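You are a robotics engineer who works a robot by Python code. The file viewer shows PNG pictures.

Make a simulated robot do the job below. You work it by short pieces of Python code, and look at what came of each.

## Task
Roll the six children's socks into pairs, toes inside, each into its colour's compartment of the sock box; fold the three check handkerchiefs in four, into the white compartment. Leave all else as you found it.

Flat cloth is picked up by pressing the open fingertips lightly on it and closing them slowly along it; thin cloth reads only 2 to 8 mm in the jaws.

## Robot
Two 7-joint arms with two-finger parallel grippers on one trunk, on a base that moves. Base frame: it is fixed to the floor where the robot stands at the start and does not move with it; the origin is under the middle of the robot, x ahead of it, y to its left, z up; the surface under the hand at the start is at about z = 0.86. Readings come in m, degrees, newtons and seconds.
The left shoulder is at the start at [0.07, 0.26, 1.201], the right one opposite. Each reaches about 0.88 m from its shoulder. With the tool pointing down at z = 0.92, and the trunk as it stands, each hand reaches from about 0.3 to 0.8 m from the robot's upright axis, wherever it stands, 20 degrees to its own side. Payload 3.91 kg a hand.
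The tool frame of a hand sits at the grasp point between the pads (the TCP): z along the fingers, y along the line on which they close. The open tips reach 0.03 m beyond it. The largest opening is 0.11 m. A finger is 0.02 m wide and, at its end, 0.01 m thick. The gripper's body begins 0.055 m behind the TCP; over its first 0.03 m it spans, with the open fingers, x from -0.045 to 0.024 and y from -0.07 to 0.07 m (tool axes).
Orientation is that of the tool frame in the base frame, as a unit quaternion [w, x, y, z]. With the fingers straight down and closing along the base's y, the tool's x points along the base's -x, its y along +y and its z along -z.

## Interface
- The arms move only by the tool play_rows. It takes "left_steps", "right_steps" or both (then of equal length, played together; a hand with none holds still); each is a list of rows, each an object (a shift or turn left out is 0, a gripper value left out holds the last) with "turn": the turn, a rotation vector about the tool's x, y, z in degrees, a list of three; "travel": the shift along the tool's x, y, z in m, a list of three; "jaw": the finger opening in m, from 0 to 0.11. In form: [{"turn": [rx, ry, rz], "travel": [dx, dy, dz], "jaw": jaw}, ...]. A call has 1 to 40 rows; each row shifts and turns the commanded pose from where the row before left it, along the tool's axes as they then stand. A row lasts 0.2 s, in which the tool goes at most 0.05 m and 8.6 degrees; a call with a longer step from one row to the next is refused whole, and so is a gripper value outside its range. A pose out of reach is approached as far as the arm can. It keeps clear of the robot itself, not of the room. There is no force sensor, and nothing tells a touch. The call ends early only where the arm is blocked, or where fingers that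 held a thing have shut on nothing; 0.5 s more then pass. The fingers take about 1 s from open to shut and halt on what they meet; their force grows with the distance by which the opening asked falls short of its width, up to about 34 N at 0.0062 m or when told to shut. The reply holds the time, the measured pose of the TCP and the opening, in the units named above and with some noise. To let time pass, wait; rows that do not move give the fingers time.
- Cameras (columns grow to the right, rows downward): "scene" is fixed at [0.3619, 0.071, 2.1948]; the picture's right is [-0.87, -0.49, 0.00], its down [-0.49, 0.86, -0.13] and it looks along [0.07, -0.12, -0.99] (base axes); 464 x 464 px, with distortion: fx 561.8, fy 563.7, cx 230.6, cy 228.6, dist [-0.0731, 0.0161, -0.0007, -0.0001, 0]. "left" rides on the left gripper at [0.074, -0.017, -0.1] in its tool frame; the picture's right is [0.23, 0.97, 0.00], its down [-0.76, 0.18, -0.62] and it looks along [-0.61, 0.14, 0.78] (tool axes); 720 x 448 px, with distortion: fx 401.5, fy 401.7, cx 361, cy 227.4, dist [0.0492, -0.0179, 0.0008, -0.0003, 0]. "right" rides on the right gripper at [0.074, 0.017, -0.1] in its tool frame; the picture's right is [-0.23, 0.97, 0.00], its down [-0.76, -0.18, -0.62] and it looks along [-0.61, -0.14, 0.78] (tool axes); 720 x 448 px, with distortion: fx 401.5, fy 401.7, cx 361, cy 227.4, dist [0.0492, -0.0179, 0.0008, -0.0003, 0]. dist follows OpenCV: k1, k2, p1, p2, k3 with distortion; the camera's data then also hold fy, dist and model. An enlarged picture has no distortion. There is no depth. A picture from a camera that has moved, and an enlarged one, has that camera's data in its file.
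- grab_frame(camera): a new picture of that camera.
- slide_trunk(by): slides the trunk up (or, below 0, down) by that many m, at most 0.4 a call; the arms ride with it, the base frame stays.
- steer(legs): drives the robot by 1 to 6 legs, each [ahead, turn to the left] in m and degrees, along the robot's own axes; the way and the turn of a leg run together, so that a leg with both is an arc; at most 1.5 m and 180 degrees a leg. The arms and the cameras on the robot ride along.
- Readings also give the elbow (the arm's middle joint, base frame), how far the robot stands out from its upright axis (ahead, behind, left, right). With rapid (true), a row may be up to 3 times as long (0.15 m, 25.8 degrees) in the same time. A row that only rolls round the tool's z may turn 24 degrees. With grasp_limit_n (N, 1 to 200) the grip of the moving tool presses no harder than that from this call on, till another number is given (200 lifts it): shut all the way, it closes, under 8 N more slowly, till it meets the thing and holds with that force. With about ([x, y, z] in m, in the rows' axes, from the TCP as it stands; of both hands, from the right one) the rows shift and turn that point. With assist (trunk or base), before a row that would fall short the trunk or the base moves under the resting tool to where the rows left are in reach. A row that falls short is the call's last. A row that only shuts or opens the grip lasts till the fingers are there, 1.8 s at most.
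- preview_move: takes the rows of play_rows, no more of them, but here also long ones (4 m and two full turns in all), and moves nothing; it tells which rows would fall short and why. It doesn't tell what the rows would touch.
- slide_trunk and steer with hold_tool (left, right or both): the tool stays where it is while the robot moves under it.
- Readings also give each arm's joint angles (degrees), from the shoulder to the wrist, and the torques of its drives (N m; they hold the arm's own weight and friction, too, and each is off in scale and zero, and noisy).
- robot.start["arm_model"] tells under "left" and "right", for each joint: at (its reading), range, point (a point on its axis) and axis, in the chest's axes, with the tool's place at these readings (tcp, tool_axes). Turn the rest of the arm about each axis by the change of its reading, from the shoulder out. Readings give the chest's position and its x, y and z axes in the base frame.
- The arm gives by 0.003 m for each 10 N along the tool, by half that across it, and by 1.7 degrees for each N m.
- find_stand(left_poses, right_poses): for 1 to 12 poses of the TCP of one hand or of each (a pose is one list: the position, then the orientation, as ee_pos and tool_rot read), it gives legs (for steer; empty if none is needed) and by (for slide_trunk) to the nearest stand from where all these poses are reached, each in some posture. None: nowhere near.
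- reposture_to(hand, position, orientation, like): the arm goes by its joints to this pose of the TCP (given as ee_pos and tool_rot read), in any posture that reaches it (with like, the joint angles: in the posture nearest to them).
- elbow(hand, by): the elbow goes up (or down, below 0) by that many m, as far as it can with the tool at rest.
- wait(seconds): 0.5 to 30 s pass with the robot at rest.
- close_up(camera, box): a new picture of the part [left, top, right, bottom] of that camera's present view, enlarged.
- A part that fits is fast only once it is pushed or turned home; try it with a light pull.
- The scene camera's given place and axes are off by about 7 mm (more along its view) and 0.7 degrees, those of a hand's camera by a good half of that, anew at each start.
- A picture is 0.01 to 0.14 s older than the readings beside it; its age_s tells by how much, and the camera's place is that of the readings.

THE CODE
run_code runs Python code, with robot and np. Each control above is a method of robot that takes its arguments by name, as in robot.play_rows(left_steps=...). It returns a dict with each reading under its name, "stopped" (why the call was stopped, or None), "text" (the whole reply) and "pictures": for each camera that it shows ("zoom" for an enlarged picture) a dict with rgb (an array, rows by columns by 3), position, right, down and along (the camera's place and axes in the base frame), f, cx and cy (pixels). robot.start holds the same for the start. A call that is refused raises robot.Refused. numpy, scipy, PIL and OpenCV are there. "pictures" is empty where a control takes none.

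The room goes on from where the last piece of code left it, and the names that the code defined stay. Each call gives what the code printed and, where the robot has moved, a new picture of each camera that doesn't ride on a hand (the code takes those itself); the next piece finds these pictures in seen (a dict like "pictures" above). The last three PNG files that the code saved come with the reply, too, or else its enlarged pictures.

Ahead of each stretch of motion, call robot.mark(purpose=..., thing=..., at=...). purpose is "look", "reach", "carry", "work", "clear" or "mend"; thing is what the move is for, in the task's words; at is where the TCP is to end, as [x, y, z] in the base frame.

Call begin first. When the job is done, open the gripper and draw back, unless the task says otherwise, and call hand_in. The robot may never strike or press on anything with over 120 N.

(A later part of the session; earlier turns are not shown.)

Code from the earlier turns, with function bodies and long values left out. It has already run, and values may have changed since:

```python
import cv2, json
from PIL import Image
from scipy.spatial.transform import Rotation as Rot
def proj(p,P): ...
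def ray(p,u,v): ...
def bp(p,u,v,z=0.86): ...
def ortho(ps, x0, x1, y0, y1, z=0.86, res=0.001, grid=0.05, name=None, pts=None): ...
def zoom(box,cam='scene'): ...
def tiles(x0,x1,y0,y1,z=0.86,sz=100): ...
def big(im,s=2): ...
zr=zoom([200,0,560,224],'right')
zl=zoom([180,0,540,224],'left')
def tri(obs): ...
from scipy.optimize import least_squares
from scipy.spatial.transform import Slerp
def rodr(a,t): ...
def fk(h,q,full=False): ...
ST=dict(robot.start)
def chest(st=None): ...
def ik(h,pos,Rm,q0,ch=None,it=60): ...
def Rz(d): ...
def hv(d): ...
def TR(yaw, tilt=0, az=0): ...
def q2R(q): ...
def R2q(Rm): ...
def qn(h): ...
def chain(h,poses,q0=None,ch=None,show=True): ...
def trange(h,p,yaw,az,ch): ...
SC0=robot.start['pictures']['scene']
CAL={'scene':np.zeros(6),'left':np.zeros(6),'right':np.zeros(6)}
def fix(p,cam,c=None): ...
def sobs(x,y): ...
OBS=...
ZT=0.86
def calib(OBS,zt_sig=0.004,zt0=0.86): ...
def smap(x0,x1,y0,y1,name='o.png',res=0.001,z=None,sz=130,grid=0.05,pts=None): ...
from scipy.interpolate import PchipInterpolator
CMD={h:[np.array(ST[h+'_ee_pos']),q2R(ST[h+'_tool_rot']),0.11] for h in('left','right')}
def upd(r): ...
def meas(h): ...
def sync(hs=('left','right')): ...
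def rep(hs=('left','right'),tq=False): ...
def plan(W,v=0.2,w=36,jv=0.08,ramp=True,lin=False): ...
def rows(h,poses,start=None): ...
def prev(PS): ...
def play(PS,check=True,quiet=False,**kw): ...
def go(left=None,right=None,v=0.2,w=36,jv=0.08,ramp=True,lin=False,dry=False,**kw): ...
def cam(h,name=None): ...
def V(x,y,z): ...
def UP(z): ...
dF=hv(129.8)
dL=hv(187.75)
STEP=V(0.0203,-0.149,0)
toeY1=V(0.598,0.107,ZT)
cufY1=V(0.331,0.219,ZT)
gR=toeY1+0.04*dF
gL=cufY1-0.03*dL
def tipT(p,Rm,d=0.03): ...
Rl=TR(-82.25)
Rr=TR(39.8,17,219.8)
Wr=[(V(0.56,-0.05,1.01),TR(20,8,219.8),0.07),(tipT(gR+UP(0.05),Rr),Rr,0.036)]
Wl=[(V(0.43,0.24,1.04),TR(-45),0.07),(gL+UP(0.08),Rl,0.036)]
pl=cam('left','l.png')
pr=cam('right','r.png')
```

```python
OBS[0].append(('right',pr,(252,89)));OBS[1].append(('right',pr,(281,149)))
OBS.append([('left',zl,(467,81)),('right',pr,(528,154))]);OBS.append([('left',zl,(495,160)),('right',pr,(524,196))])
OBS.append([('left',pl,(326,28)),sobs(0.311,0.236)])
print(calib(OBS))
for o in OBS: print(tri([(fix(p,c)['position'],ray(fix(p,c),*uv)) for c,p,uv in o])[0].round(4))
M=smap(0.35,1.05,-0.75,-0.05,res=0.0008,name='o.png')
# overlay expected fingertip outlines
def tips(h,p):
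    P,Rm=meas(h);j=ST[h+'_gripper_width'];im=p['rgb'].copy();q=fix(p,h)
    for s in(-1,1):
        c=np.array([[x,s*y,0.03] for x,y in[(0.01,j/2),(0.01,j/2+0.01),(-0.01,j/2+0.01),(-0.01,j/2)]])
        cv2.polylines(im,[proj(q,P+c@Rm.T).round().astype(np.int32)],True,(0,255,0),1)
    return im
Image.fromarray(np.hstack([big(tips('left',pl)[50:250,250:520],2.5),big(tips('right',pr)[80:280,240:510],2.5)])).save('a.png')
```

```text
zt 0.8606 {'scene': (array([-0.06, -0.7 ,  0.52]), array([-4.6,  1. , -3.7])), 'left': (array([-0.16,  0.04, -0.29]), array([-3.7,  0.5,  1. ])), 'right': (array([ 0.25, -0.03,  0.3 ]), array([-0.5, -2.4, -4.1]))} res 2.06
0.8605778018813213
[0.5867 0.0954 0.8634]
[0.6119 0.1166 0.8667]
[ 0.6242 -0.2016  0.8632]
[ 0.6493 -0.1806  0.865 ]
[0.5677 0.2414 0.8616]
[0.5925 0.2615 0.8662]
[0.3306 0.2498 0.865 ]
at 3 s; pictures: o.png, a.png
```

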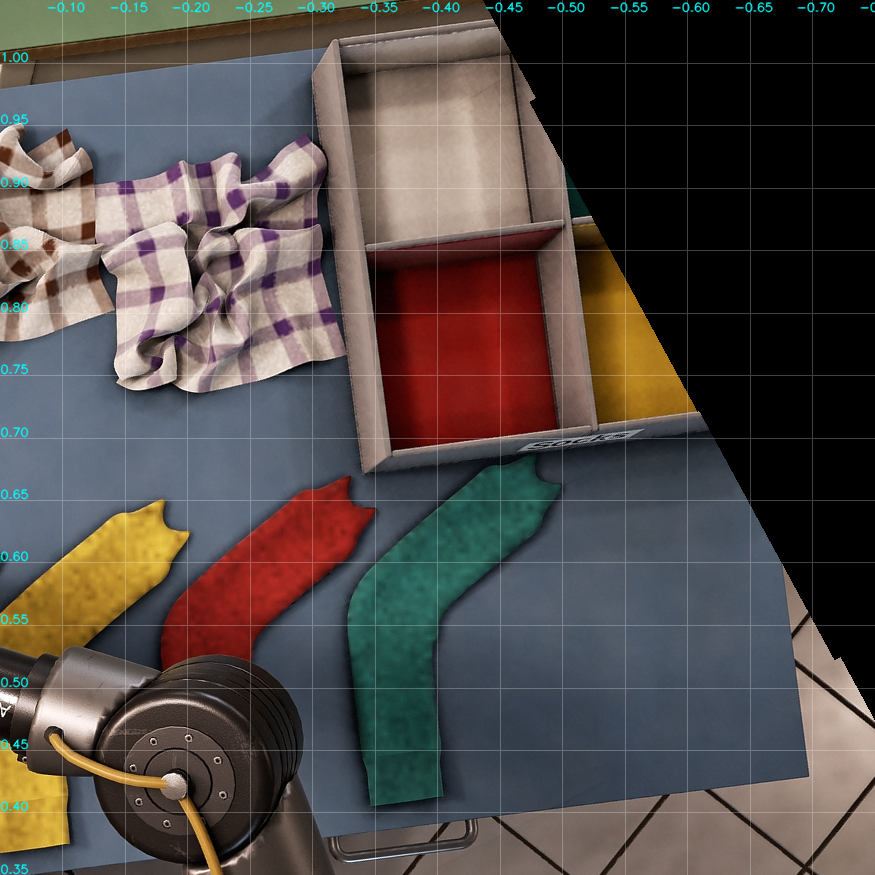

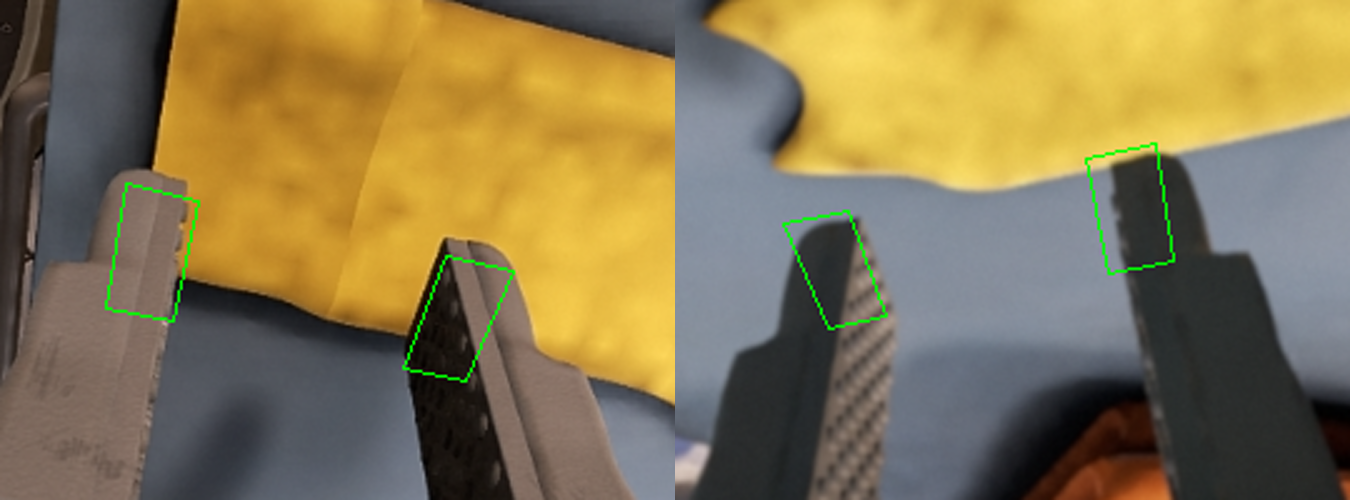

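```python
FO=[]
for h,p,uvs in[('left',pl,[(324.8,122.4),(428,145.2)]),('right',pr,[(314.8,166.8),(414,145.2)])]:
    P,Rm=meas(h)
    for s,uv in zip((-1,1),uvs): FO.append((h,p,np.array(uv),P+Rm@np.array([0.01,s*0.018,0.03])))
def calib(OBS,zt_sig=0.004,zt0=0.86):
    def f(x):
        C={'scene':x[0:6],'left':x[6:12],'right':x[12:18]};zt=x[18];r=[]
        r+=list(x[0:3]/np.radians(0.5))+list(x[3:6]/np.array([0.006,0.006,0.012]))
        for k in(6,12): r+=list(x[k:k+3]/np.radians(0.3))+list(x[k+3:k+6]/0.003)
        r.append((zt-zt0)/zt_sig)
        for o in OBS:
            Ps=np.array([bp(fix(p,c,C[c]),uv[0],uv[1],zt+0.004)[:2] for c,p,uv in o]);r+=list(((Ps-Ps.mean(0))/0.001).ravel())
        for c,p,uv,P in FO: r+=list((proj(fix(p,c,C[c]),P)-uv)/(1.5 if c!='scene' else 0.7))
        return np.array(r)
    s=least_squares(f,np.r_[np.zeros(18),zt0],x_scale=0.01);x=s.x
    CAL['scene'],CAL['left'],CAL['right']=x[0:6],x[6:12],x[12:18]
    print('zt',x[18].round(4),{k:(np.degrees(v[:3]).round(2),(v[3:]*1000).round(1)) for k,v in CAL.items()},'res',np.abs(s.fun[19:]).max().round(2));return x[18]
calib(OBS)
PT=[tri([(fix(p,c)['position'],ray(fix(p,c),*uv)) for c,p,uv in o])[0] for o in OBS];print(np.round(PT,4))
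def resc(x,y,z=0.864):  # first raw map -> corrected
    return bp(fix(SC0,'scene'),*proj(SC0,V(x,y,0.86)),z)
print('cuffY1',resc(0.315,0.2075),'cuffY2',resc(0.354,-0.091))
def Fext(h,tq0):
    c,Rc=chest();p,Ro,P,A=fk(h,qn(h),True);J=np.cross(A,p+0.03*Ro[:,2]-P)
    return (Rc@np.linalg.lstsq(J,-(np.array(ST[h+'_joint torques'])-tq0),rcond=None)[0]).round(1)
toeY1=(PT[0]+PT[1])/2;toeY1[2]=ZT;cufY1=resc(0.315,0.2075);cufY1[2]=ZT
gR=toeY1+0.04*dF;gL=cufY1-0.031*dL
go(left=[(gL+UP(0.03+0.012),)],right=[(tipT(gR+UP(0.012+0.003),Rr),)],v=0.08)
tq={h:np.array(ST[h+'_joint torques']) for h in CMD}
go(left=[(gL+UP(0.03+0.003),)],right=[(tipT(gR+UP(0.003+0.003),Rr),)],v=0.02)
print({h:Fext(h,tq[h]) for h in CMD})
pl=cam('left');pr=cam('right');Image.fromarray(np.hstack([pl['rgb'],pr['rgb']])).save('c.png')
```

```text
zt 0.8575 {'scene': (array([-0.02, -0.74,  0.56]), array([-4.2, -0. , -1.5])), 'left': (array([-0.  , -0.37, -0.25]), array([-2. ,  2.9,  2.4])), 'right': (array([0.03, 0.07, 0.42]), array([-3.4, -4.1, -2. ]))} res 1.82
[[ 0.5888  0.094   0.8607]
 [ 0.6141  0.1152  0.8641]
 [ 0.626  -0.2037  0.8589]
 [ 0.651  -0.1826  0.8612]
 [ 0.5707  0.2419  0.8579]
 [ 0.5957  0.262   0.8628]
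 [ 0.3322  0.2479  0.8649]]
cuffY1 [0.33591298 0.21947731 0.864     ] cuffY2 [ 0.3725163  -0.07869558  0.864     ]
  left t=4.4 [0.3668 0.2236 0.9018] err mm [ 0.2 -0.1 -0.2] deg [-0.   0.2 -0. ] jaw 0.0361 q [105, 30, -123, 137, -63, -8, 109] [17.99, -1.96, 4.87, 1.54, -0.04, -0.46, -0.07]
  right t=4.4 [0.5691 0.1297 0.9034] err mm [-0.  -0.  -0.3] deg [ 0.2 -0.1  0.2] jaw 0.0361 q [99, -17, -120, 67, -51, 8, 140] [21.35, 3.09, 6.26, -3.52, 0.5, -0.15, 0.23]
  left t=5.5 [0.3666 0.2238 0.8928] err mm [-0.   0.1 -0.2] deg [-0.   0.2 -0. ] jaw 0.0361 q [104, 30, -123, 136, -63, -10, 108] [17.62, -2.1, 4.84, 1.39, -0.03, -0.3, -0.03]
  right t=5.5 [0.5689 0.1292 0.8949] err mm [-0.2 -0.5  0.2] deg [ 0.2 -0.1  0.1] jaw 0.0361 q [97, -16, -117, 66, -53, 5, 137] [21.3, 3.16, 6.19, -3.54, 0.61, -0.08, 0.22]
{'left': array([-0. ,  0.4,  1.2]), 'right': array([-0.2, -0.1,  0.2])}
at 6 s; pictures: scene, c.png
```

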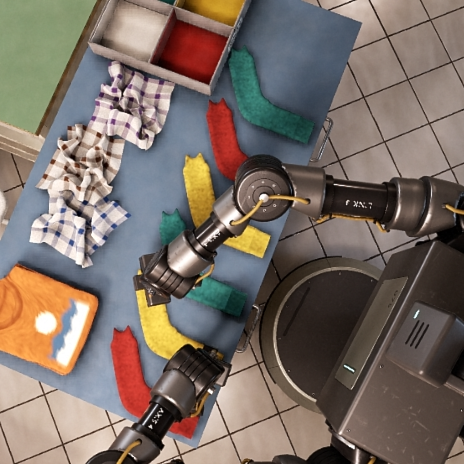

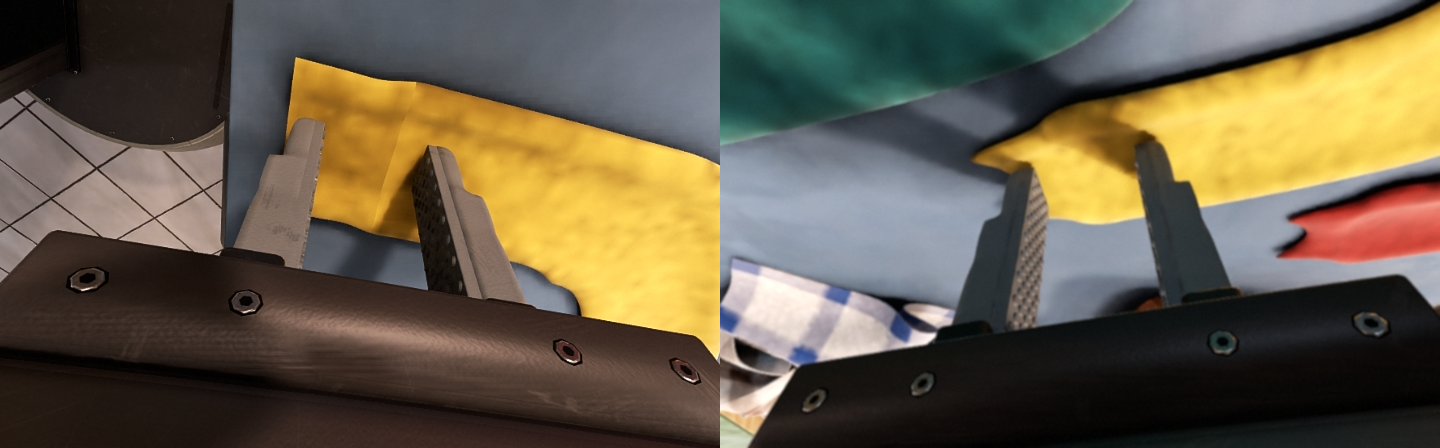

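```python
go(left=[(CMD['left'][0]-UP(0.003),)],right=[(CMD['right'][0]-UP(0.003),)],v=0.015)
print({h:Fext(h,tq[h]) for h in CMD})
def both(name='c.png'):
    global pl,pr
    pl=cam('left');pr=cam('right');Image.fromarray(np.hstack([pl['rgb'],pr['rgb']])).save(name)
both()
```

```text
left t=6.0 [0.3665 0.2236 0.8924] err mm [-0.1 -0.1  2.4] deg [ 0.  0. -0.] jaw 0.0361 q [104, 30, -123, 136, -63, -10, 108] [15.44, -1.87, 4.21, 1.43, 0.25, -0.3, -0.06]
  right t=6.0 [0.5688 0.1291 0.8937] err mm [-0.3 -0.6  2. ] deg [ 0.3 -0.2  0.1] jaw 0.0361 q [97, -16, -117, 66, -53, 5, 137] [18.57, 2.68, 6.06, -2.66, 0.35, 0.08, 0.16]
{'left': array([0.5, 1.2, 7.3]), 'right': array([ 0.6, -0.7,  4.6])}
at 6 s; pictures: scene, c.png
```

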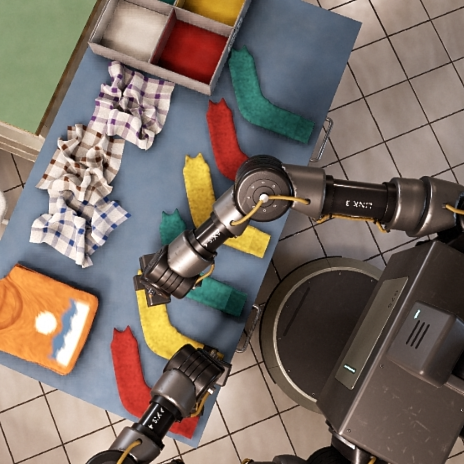

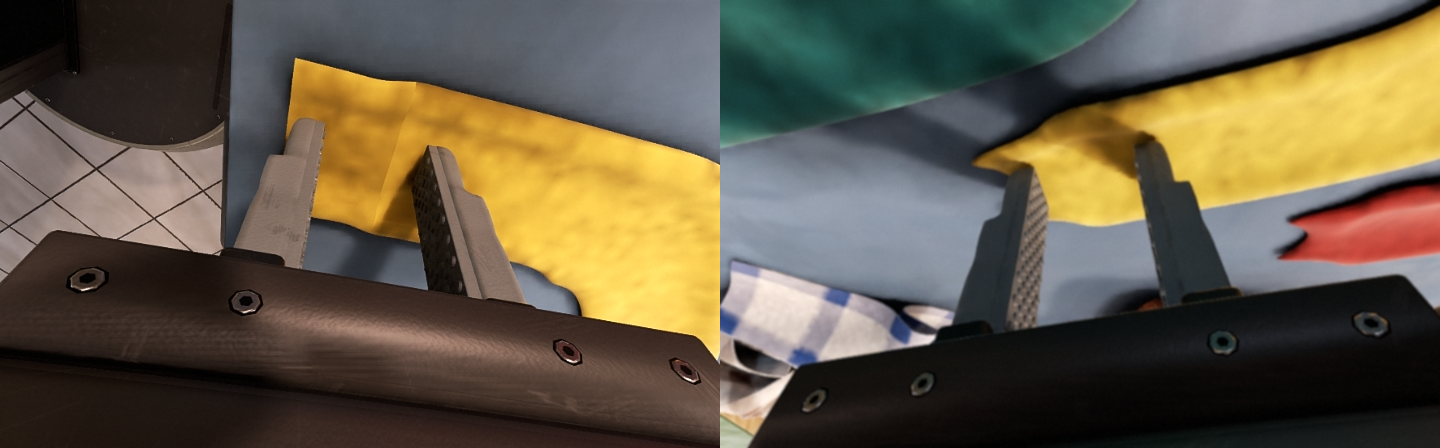

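```python
go(left=[(CMD['left'][0]-0.014*dL+UP(0.001),None,0.0)],right=[(CMD['right'][0]+0.014*dF+UP(0.0007),None,0.0)],jv=0.025,ramp=False)
both()
```

```text
left t=7.9 [0.3802 0.225  0.8925] err mm [-0.3 -0.5  1.5] deg [-0.   0.3  0.3] jaw 0.0042 q [104, 31, -123, 133, -63, -8, 105] [16.76, -1.29, 4.45, 0.23, -0.18, -0.62, -0.07]
  right t=7.9 [0.5598 0.1394 0.8938] err mm [-0.4 -1.1  1.4] deg [ 0.1 -0.1  0. ] jaw 0.0036 q [97, -18, -117, 66, -54, 5, 138] [18.25, 1.05, 6.52, -2.78, 0.51, 0.1, 0.25]
at 9 s; pictures: scene, c.png
```

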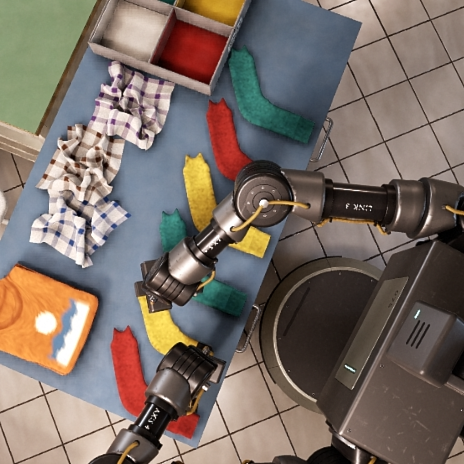

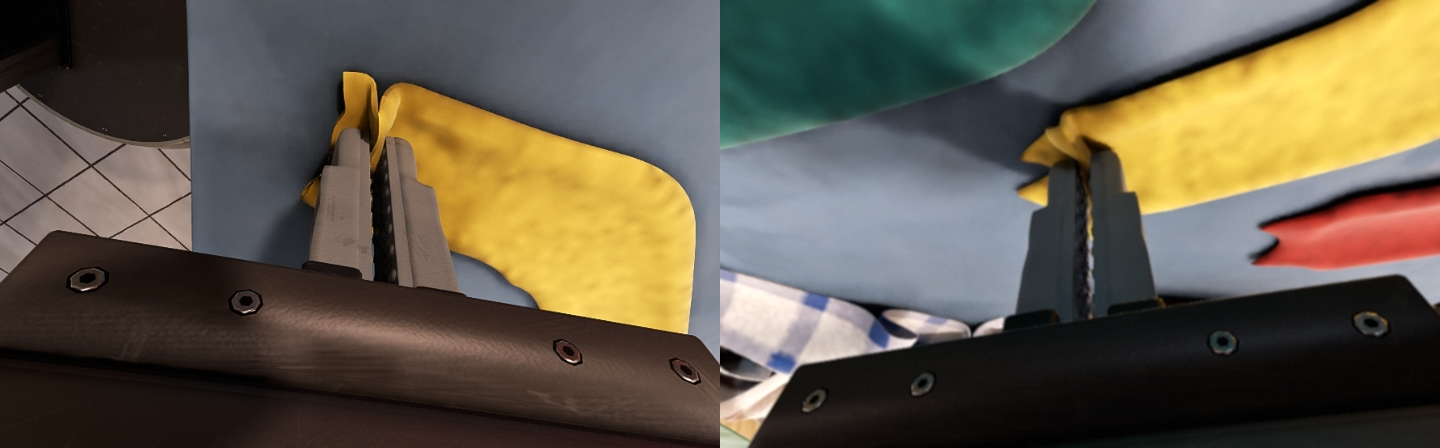

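```python
ZT=0.861
pL0=CMD['left'][0].copy();pR0=CMD['right'][0].copy()
cufY2=resc(0.354,-0.091);toeY2=(PT[2]+PT[3])/2
oL=cufY2-cufY1;oL[2]=0;oR=toeY2-toeY1;oR[2]=0;print(oL,oR)
ch=pR0-pL0;ch[2]=0;ch/=np.linalg.norm(ch);nOut=np.array([-ch[1],ch[0],0]);print(ch,nOut)
robot.mark(purpose='carry',thing='yellow sock',at=(pR0+oR).tolist())
go(left=[(pL0+UP(0.10),),(pL0+oL*0.4+UP(0.135),),(pL0+oL+0.065*nOut+UP(0.11),)],right=[(pR0+UP(0.10),),(pR0+oR*0.4+UP(0.135),),(pR0+oR+0.065*nOut+UP(0.11),)],v=0.13)
both();M=smap(0.3,0.72,-0.3,0.2,res=0.0008)
```

```text
[ 0.03660332 -0.29817289  0.        ] [ 0.03704812 -0.29772968  0.        ]
[ 0.9037953  -0.42796502  0.        ] [0.42796502 0.9037953  0.        ]
  left t=12.0 [ 0.446  -0.0137  1.0009] err mm [ 1.1  0.2 -0.1] deg [0.1 0.2 0.4] jaw 0.0042 q [116, -3, -111, 102, -63, 21, 114] [19.33, 2.34, 5.94, -1.68, 0.07, -0.44, -0.01]
  right t=12.0 [ 0.625  -0.0987  1.0023] err mm [-0.  -0.2 -0.1] deg [0.1 0.2 0.2] jaw 0.0036 q [109, 16, -114, 86, -58, 11, 124] [21.86, 0.59, 8.47, -2.57, 0.66, -0.07, 0.23]
at 12 s; pictures: scene, c.png, o.png
```

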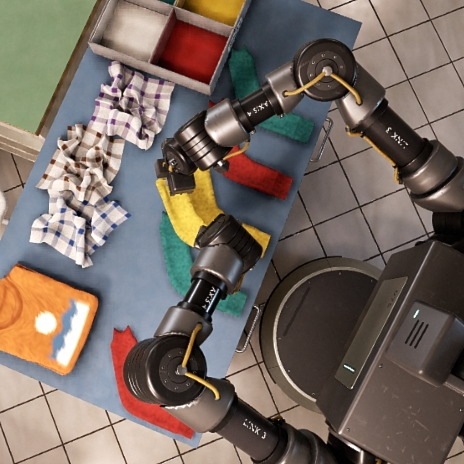

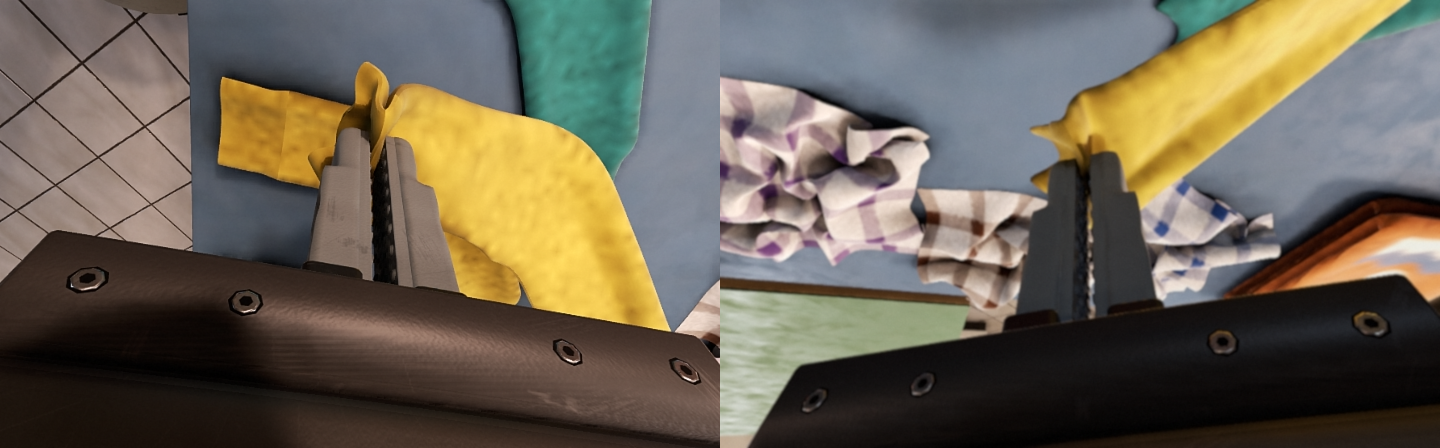

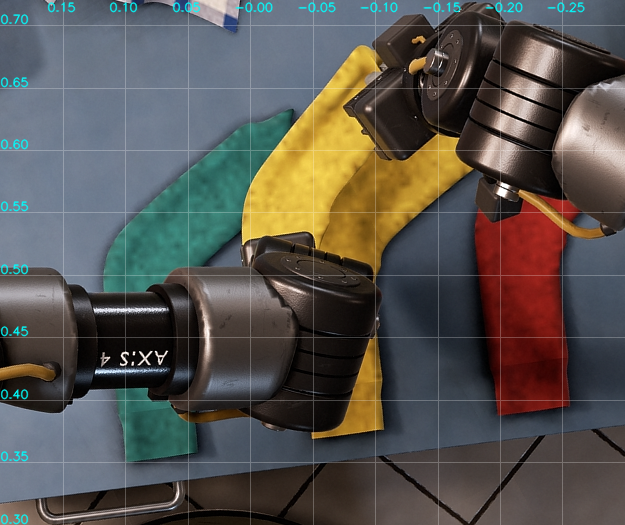

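```python
def sray(x,y,z=None): 
    s=fix(SC0,'scene');return (s['position'],V(x,y,z or ZT+0.004)-s['position'])
def hray(h,p,u,v): q=fix(p,h);return (q['position'],ray(q,u,v))
for uv in[(560,126),(580,135),(600,157)]:
  for xy in[(0.534,0.006),(0.55,0.004),(0.52,0.005)]:
    print(uv,xy,[np.round(a,4) for a in tri([sray(*xy),hray('left',pl,*uv)])])
print(resc(0.50,-0.043),resc(0.53,-0.05))
```

```text
(560, 126) (0.534, 0.006) [array([0.5264, 0.0104, 0.9288]), array([0.0013, 0.0013])]
(560, 126) (0.55, 0.004) [array([0.5449, 0.0054, 0.9006]), array([0.0005, 0.0005])]
(560, 126) (0.52, 0.005) [array([0.5114, 0.0132, 0.951 ]), array([0.004, 0.004])]
(580, 135) (0.534, 0.006) [array([0.5246, 0.0128, 0.9465]), array([0.0028, 0.0028])]
(580, 135) (0.55, 0.004) [array([0.5426, 0.0082, 0.9214]), array([0.0013, 0.0013])]
(580, 135) (0.52, 0.005) [array([0.5098, 0.0153, 0.9666]), array([0.0053, 0.0053])]
(600, 157) (0.534, 0.006) [array([0.5218, 0.0138, 0.9682]), array([0.0027, 0.0027])]
(600, 157) (0.55, 0.004) [array([0.539 , 0.0094, 0.9471]), array([0.0012, 0.0012])]
(600, 157) (0.52, 0.005) [array([0.5077, 0.016 , 0.9851]), array([0.0051, 0.0051])]
[ 0.51872746 -0.03214939  0.864     ] [ 0.54867973 -0.03940504  0.864     ]
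at 12 s; pictures: none, as the robot has not moved
```

```python
def lay(o,z): return (pL0+oL+o*nOut+UP(z),),(pR0+oR+o*nOut+UP(z),)
W=[lay(0.024,0.064),lay(0.008,0.035),lay(0,0.005)]
go(left=[w[0] for w in W],right=[w[1] for w in W],v=0.08)
both('a.png')
robot.mark(purpose='clear',thing='yellow sock',at=(CMD['right'][0]+UP(0.06)).tolist())
go(left=[(CMD['left'][0]+0.016*dL,None,0.038)],right=[(CMD['right'][0]-0.016*dF,None,0.038)],jv=0.035,ramp=False)
both('b.png')
```

```text
left t=14.3 [ 0.418  -0.073   0.8963] err mm [ 0.9 -0.4  0.3] deg [0.1 0.2 0.3] jaw 0.0042 q [104, -15, -116, 95, -59, 11, 118] [18.95, 2.21, 6.03, -0.62, 0.18, -0.45, -0.07]
  right t=14.3 [ 0.5964 -0.1572  0.8975] err mm [-0.8  0.1  0.1] deg [0.1 0.  0.2] jaw 0.0036 q [100, 24, -118, 94, -50, -1, 120] [21.46, 0.72, 7.83, -2.56, 0.61, -0.08, 0.24]
  left t=15.9 [ 0.4024 -0.0754  0.8961] err mm [ 1.1 -0.6  0.1] deg [-0.   0.2 -0. ] jaw 0.0381 q [104, -15, -116, 98, -60, 10, 120] [19.07, 1.92, 6.18, -0.54, 0.0, -0.36, 0.0]
  right t=15.9 [ 0.6072 -0.1699  0.897 ] err mm [-0.2 -0.4 -0.4] deg [0.1 0.2 0.2] jaw 0.0381 q [100, 25, -120, 92, -49, 0, 118] [21.83, 1.48, 7.88, -2.27, 0.54, -0.01, 0.18]
at 16 s; pictures: scene, a.png, b.png
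```

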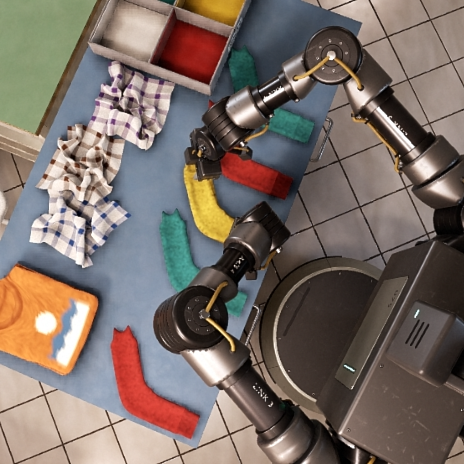

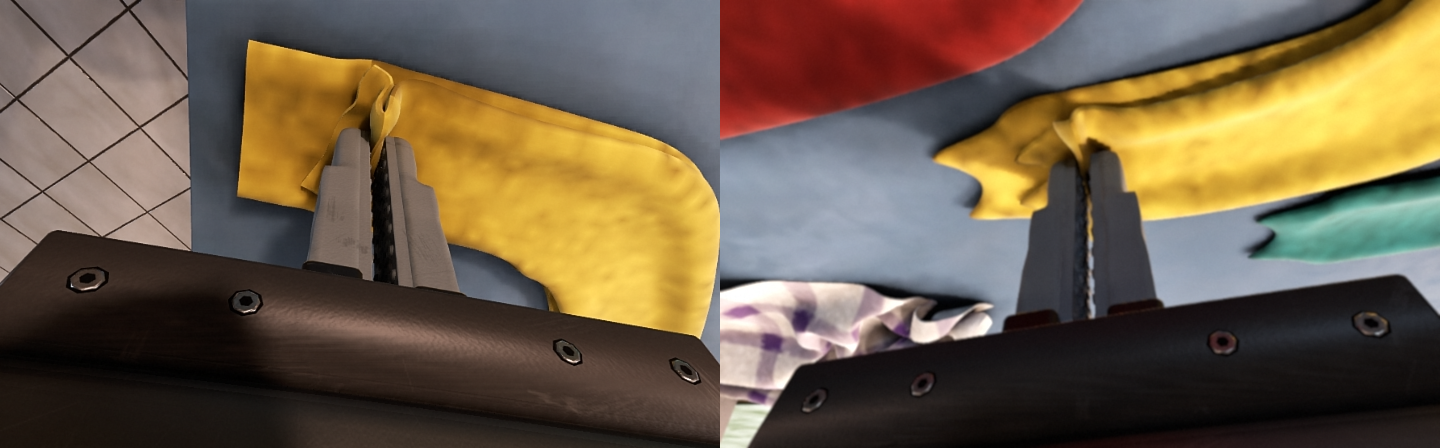

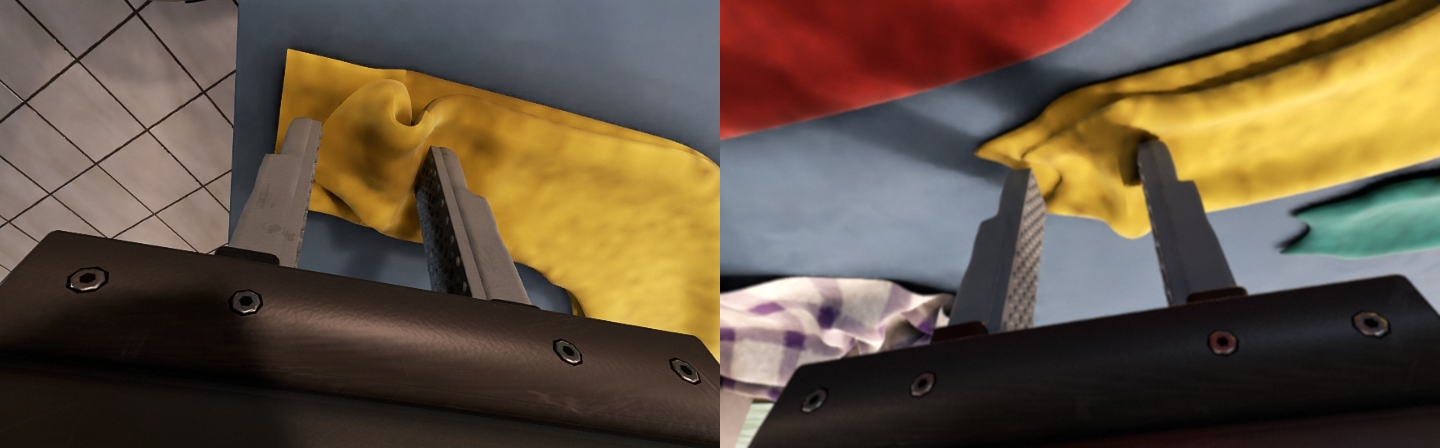

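```python
a=zoom([240,20,520,260],'left');b=zoom([220,40,500,280],'right')
Image.fromarray(np.hstack([a['rgb'],b['rgb']])).save('a.png')
```

```text
at 16 s; pictures: a.png
```

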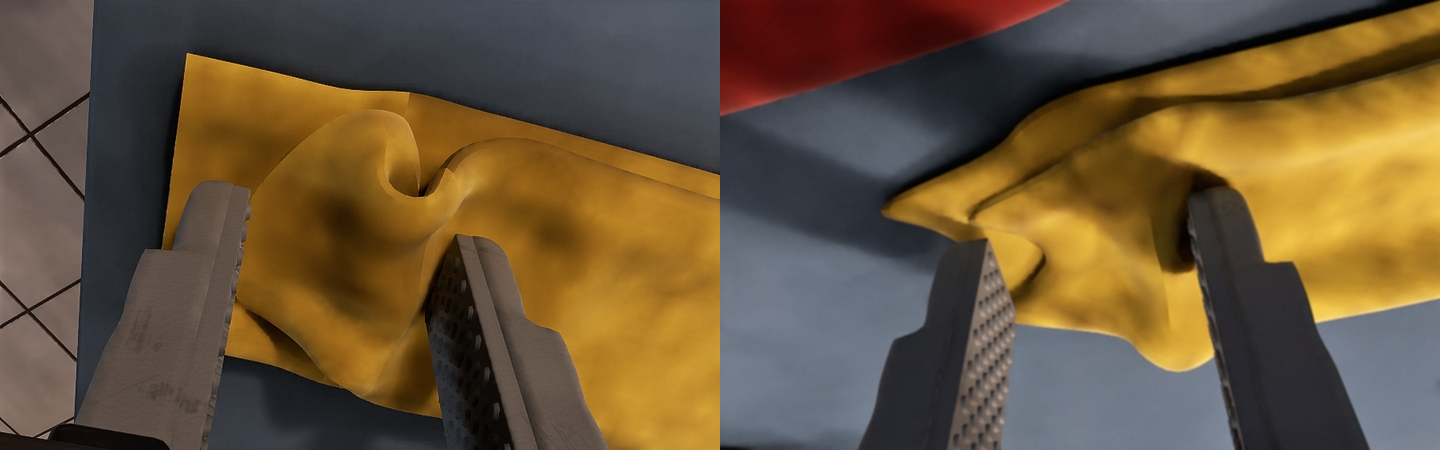

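```python
a=CMD['left'][0].copy();b=CMD['right'][0].copy()
robot.mark(purpose='work',thing='yellow socks',at=(b-0.05*dF+UP(0.04)).tolist())
go(left=[(a+0.006*dL+UP(0.003),),(a+0.042*dL+UP(0.003),),(a+0.05*dL+UP(0.045),)],right=[(b-0.006*dF+UP(0.003),),(b-0.042*dF+UP(0.003),),(b-0.05*dF+UP(0.045),)],v=0.06)
both()
```

```text
left t=18.2 [ 0.3526 -0.0816  0.9408] err mm [ 0.9 -0.1 -0.2] deg [-0.   0.2 -0. ] jaw 0.0381 q [109, -16, -108, 107, -62, 11, 130] [16.69, 3.41, 6.31, -0.94, 0.02, -0.5, 0.0]
  right t=18.2 [ 0.6391 -0.2082  0.9429] err mm [-0.4 -0.2  0.5] deg [0.2 0.1 0.2] jaw 0.0381 q [105, 27, -120, 86, -51, 9, 112] [21.57, -0.77, 7.84, -3.93, 0.68, 0.28, 0.0]
at 18 s; pictures: scene, c.png
```

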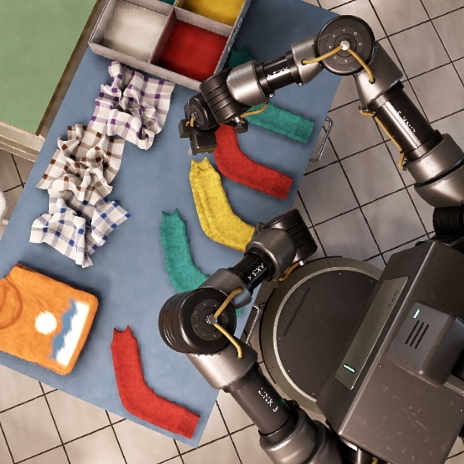

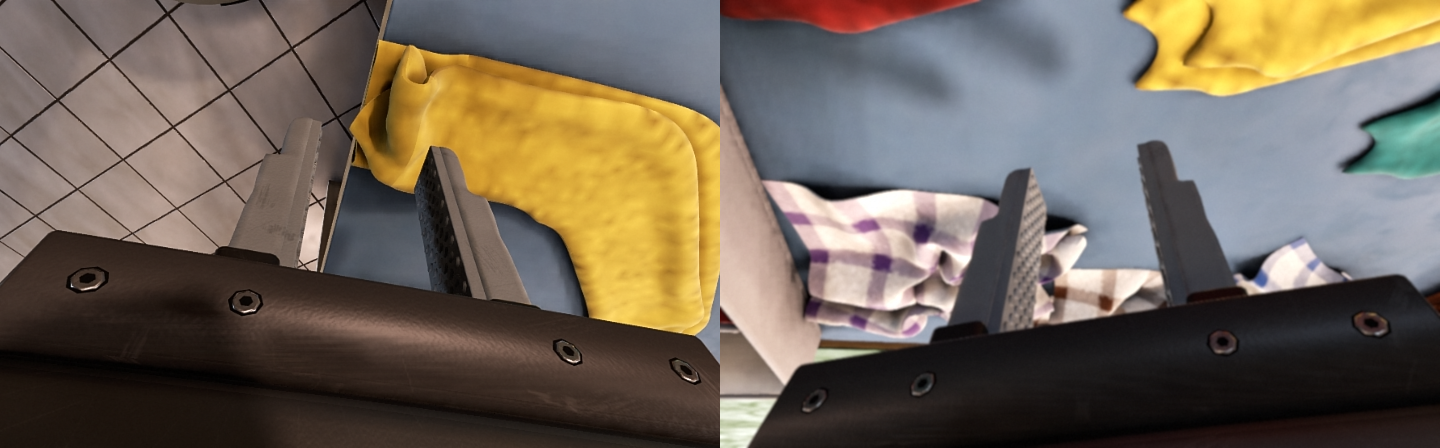

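```python
M=smap(0.32,0.70,-0.28,0.06,res=0.0005,sz=80)
a=zoom([320,20,520,200],'left');Image.fromarray(a['rgb']).save('a.png')
ortho([fix(pl,'left')],0.30,0.62,-0.2,0.06,z=0.867,res=0.0005,name='b.png');
```

```text
at 18 s; pictures: o.png, a.png, b.png
```

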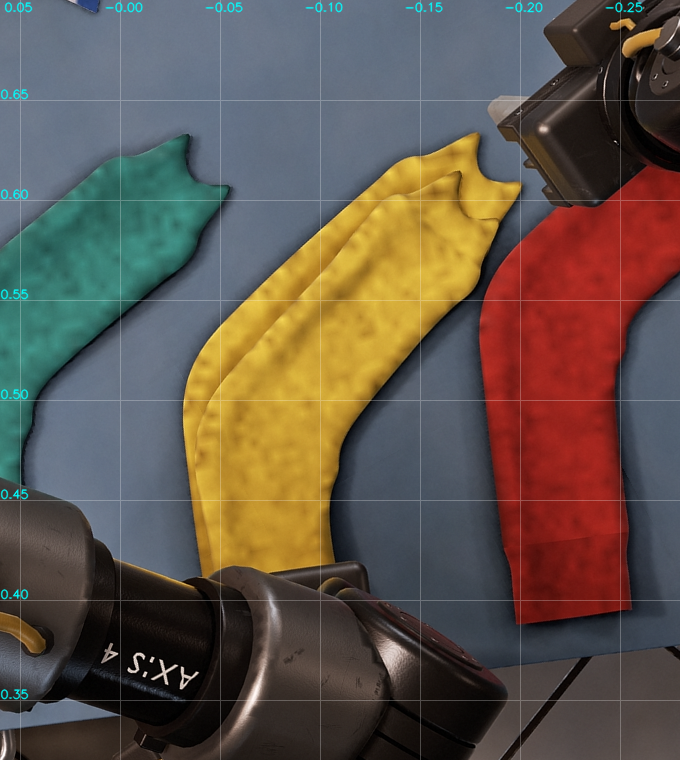

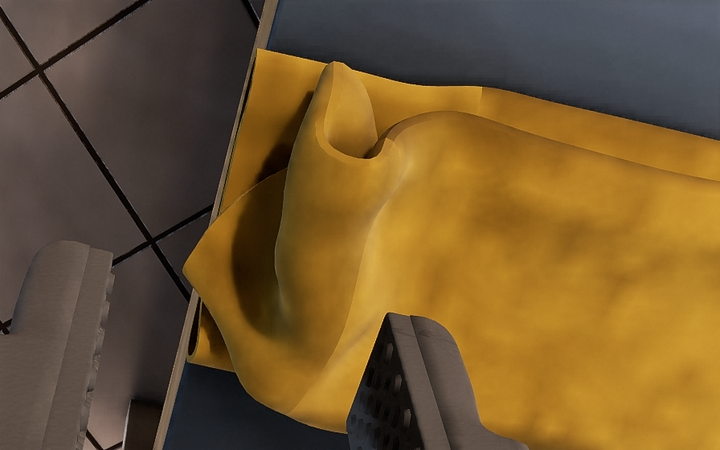

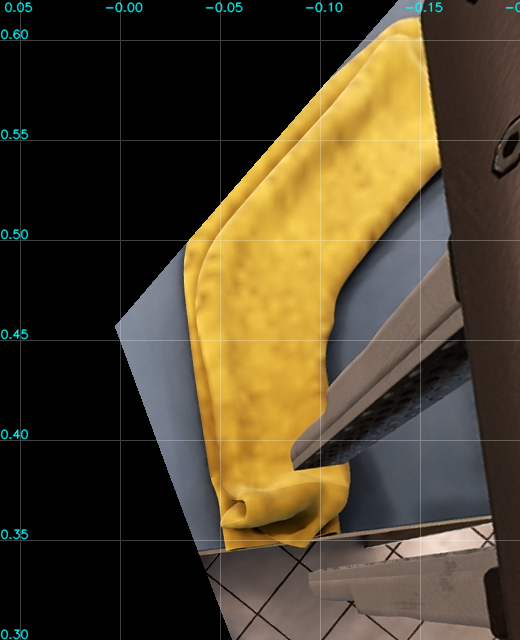

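```python
def lookR(p,target,xaz):
    z=np.asarray(target)-np.asarray(p);z/=np.linalg.norm(z);x=hv(xaz);x=x-z*(x@z);x/=np.linalg.norm(x);return np.stack([x,np.cross(z,x),z],1)
ZC=0.8605  # commanded tip height for a light press on one sock
H=V(0.618,-0.192,0);az=135;d=hv(az)
def pose2(H,az,s,z,tilt,yoff=0.0,yaw=None):
    # point on tip plane (yoff along +d side) placed at s along d and height z
    Rm=TR(az-90 if yaw is None else yaw,tilt,az);d=hv(az);yd=Rm[:,1]*np.sign(TR(az-90 if yaw is None else yaw)[:,1]@d)
    return (V(H[0],H[1],z)+s*d-yoff*yd-0.03*Rm[:,2],Rm)
pv=V(0.60,0.16,1.0);Rv=lookR(pv,V(0.53,-0.02,0.80),80)
p1,R1=pose2(H,az,0.032,0.892,0);p2,_=pose2(H,az,0.032,ZC+0.001,0)
Wl=[(V(0.40,0.03,1.0),TR(-82,10,90)),(pv,Rv)]
Wr=[(p1+UP(0.015),None,0.044),(p1,R1)]
go(left=Wl,right=Wr,dry=True)
robot.mark(purpose='reach',thing='yellow socks',at=p2.tolist())
go(left=Wl,right=Wr)
go(right=[(p2,)],v=0.05)
both()
```

```text
11 every row is in reach
  left t=20.9 [0.6003 0.1601 1.0002] err mm [0.3 0.1 0.2] deg [ 0.  -0.2 -0.3] jaw 0.0381 q [102, 28, -117, 71, -45, 55, 55] [23.93, -1.62, 7.14, -1.42, 0.84, 0.1, -0.01]
  right t=20.9 [ 0.595  -0.1691  0.922 ] err mm [-0.4  0.3  0. ] deg [ 0.1 -0.3 -0.1] jaw 0.0451 q [104, 14, -123, 81, -63, 18, 112] [22.55, 0.04, 6.27, -2.94, 0.22, 0.15, 0.1]
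  right t=22.3 [ 0.5956 -0.1696  0.8938] err mm [ 0.2 -0.2  2.3] deg [ 0.1  0.1 -0.1] jaw 0.0451 q [101, 13, -124, 79, -61, 17, 112] [20.3, 0.86, 5.24, -2.48, 0.2, 0.06, 0.04]
at 22 s; pictures: scene, c.png
```

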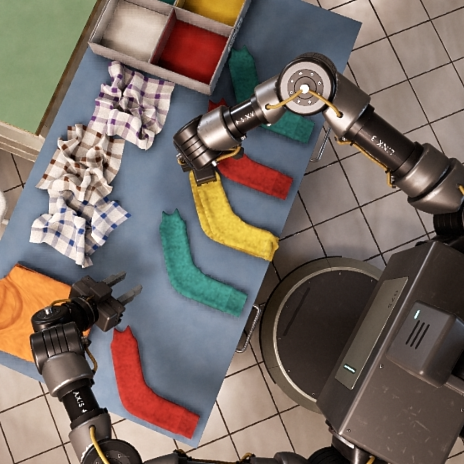

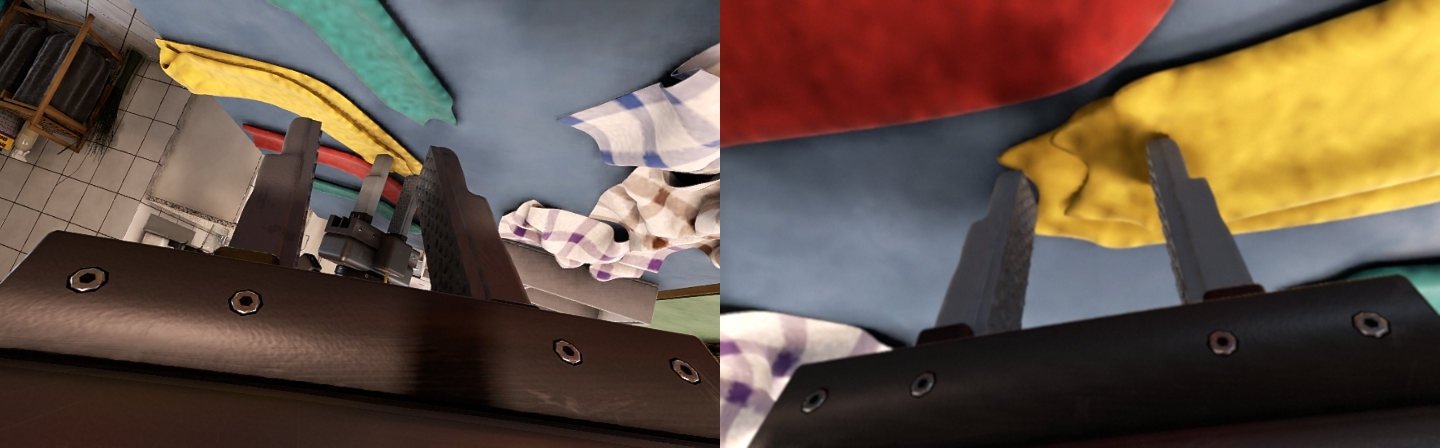

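```python
def ff(s,z,tilt,j): return (*pose2(H,az,s,z,tilt,yoff=j/2),j)   # front finger's inner tip edge at s,z
def rf(s,z,tilt,j): return (*pose2(H,az,s,z,tilt,yoff=-j/2),j)  # rear finger's inner tip edge
def lview(name='l.png',box=[240,40,480,240]):
    z=zoom(box,'left');Image.fromarray(z['rgb'][::-1,::-1]).save(name);return z
robot.mark(purpose='work',thing='yellow socks',at=ff(0.07,0.875,55,0.008)[0].tolist())
go(right=[ff(0.0545,0.8625,-3,0.042),ff(0.0545,0.863,-3,0.02),ff(0.0545,0.8635,-2,0.004)],jv=0.025,w=15,ramp=False,lin=True,grasp_limit_n=12)
go(right=[(None,None,0.0)],ramp=False,jv=0.1)
lview();z=zoom([220,40,500,280],'right');Image.fromarray(z['rgb']).save('r.png')
```

```text
right t=24.5 [ 0.581  -0.1553  0.8945] err mm [-0.6  0.3  1.1] deg [-0.2 -0.1  0. ] jaw 0.0151 q [101, 14, -122, 82, -61, 16, 114] [21.86, 1.23, 6.53, -3.82, 0.15, 0.18, 0.05]
  right t=25.3 [ 0.5812 -0.1554  0.8943] err mm [-0.4  0.2  0.9] deg [-0.  0.  0.] jaw 0.0053 q [101, 14, -122, 82, -61, 17, 114] [22.35, 0.79, 6.11, -3.33, 0.14, 0.13, 0.07]
at 25 s; pictures: scene, l.png, r.png
```

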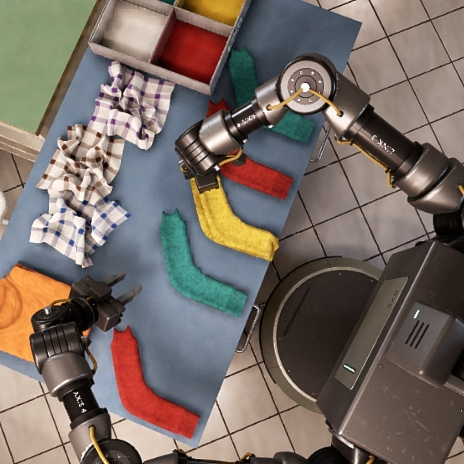

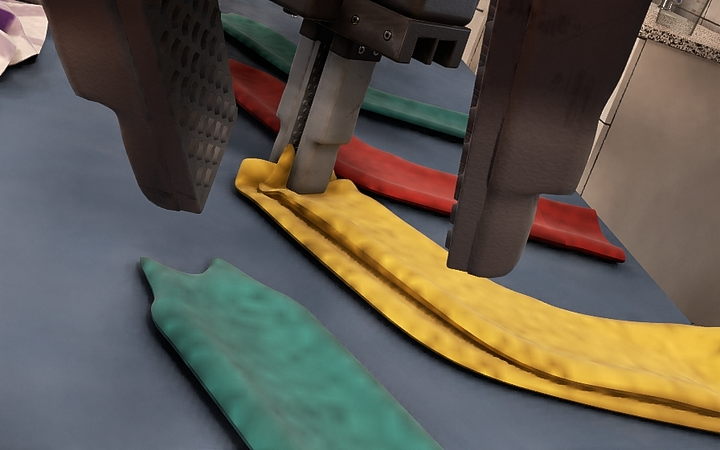

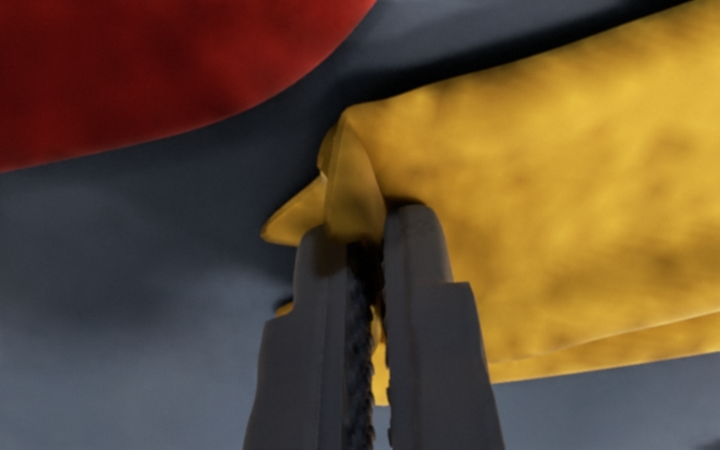

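```python
j=0.005
def ffc(s,z,tilt): return ff(s,z,tilt,j)[:2]
W=[ffc(0.052,0.876,12),ffc(0.056,0.884,35),ffc(0.066,0.877,57)]
go(right=W,dry=True);go(right=W,v=0.1,w=30)
lview();z=zoom([220,40,500,280],'right');Image.fromarray(z['rgb']).save('r.png')
```

```text
10 every row is in reach
  right t=28.0 [ 0.5549 -0.1295  0.896 ] err mm [ 0.4 -1.   0.6] deg [ 0.4  0.3 -0.1] jaw 0.005 q [100, -23, -145, 92, -84, -12, 162] [19.14, 2.53, 3.04, -2.63, -1.56, -0.06, 0.04]
at 28 s; pictures: scene, l.png, r.png
```

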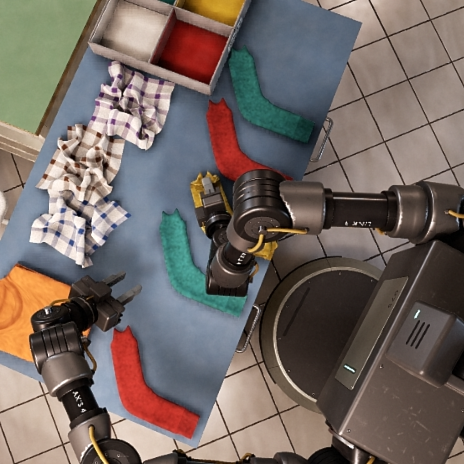

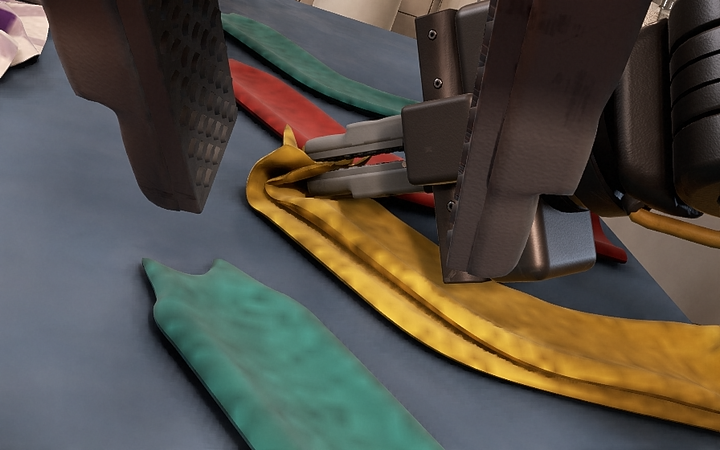

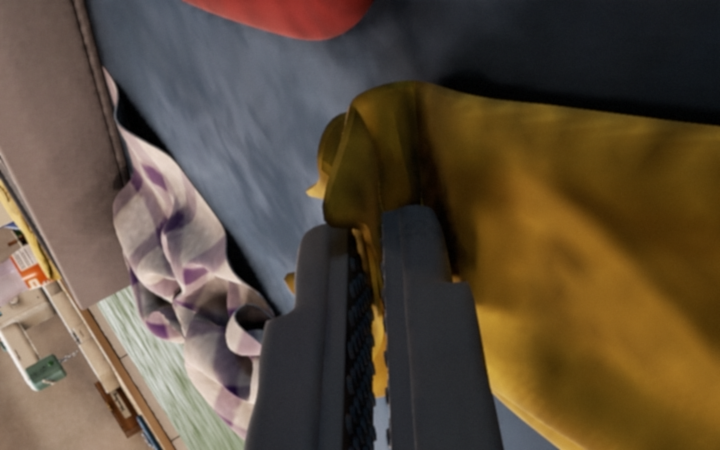

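```python
go(right=[ff(0.068,0.874,52,0.022)],v=0.05,jv=0.04,ramp=False)
def look(lb=[240,40,480,240]):
    global zl,zr
    zl=zoom(lb,'left');zr=zoom([200,20,520,260],'right');Image.fromarray(np.hstack([zl['rgb'][::-1,::-1],zr['rgb']])).save('a.png')
look([320,120,450,200])
```

```text
right t=28.9 [ 0.558  -0.1318  0.902 ] err mm [0.  0.2 0.9] deg [-0.2 -0.2 -0.1] jaw 0.0224 q [103, -20, -142, 94, -81, -12, 160] [18.33, 3.44, 3.36, -2.33, -1.32, -0.1, 0.04]
at 29 s; pictures: scene, a.png
```

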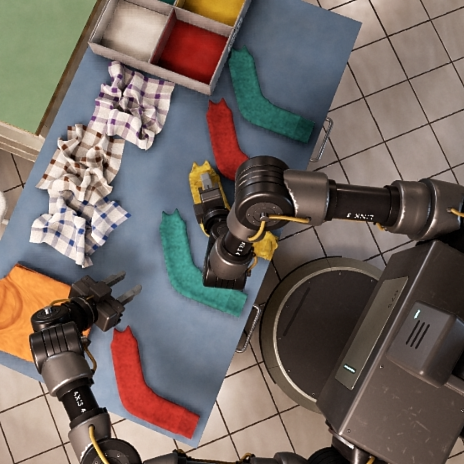

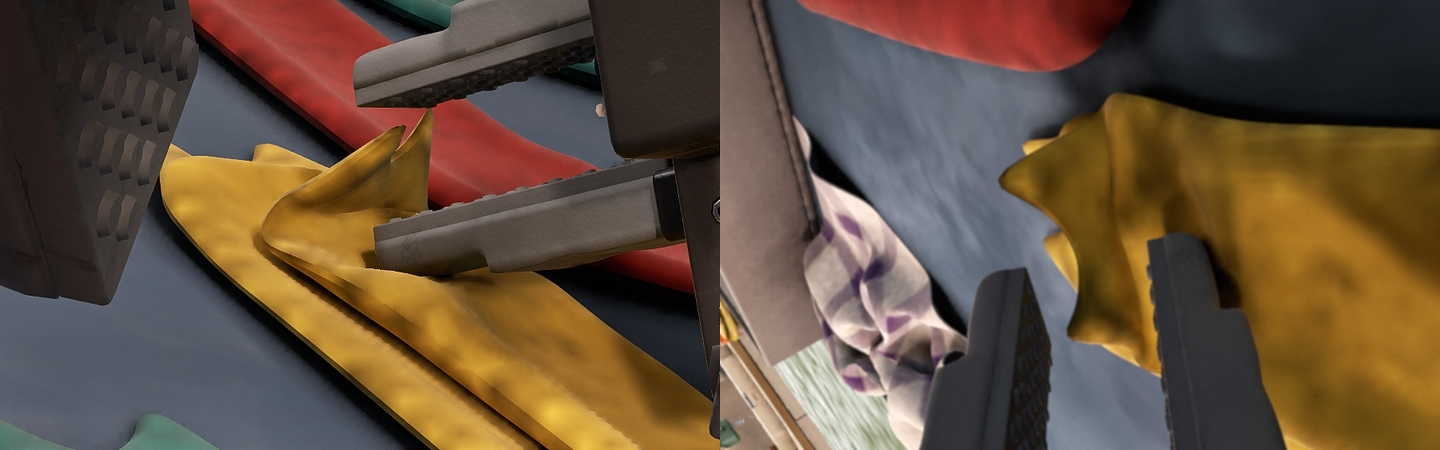

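```python
M=smap(0.32,0.68,-0.28,0.04,res=0.0005,sz=80,grid=0.02)
z=zoom([120,10,440,210],'left');Image.fromarray(z['rgb'][::-1,::-1]).save('l.png')
```

```text
at 29 s; pictures: o.png, l.png
```

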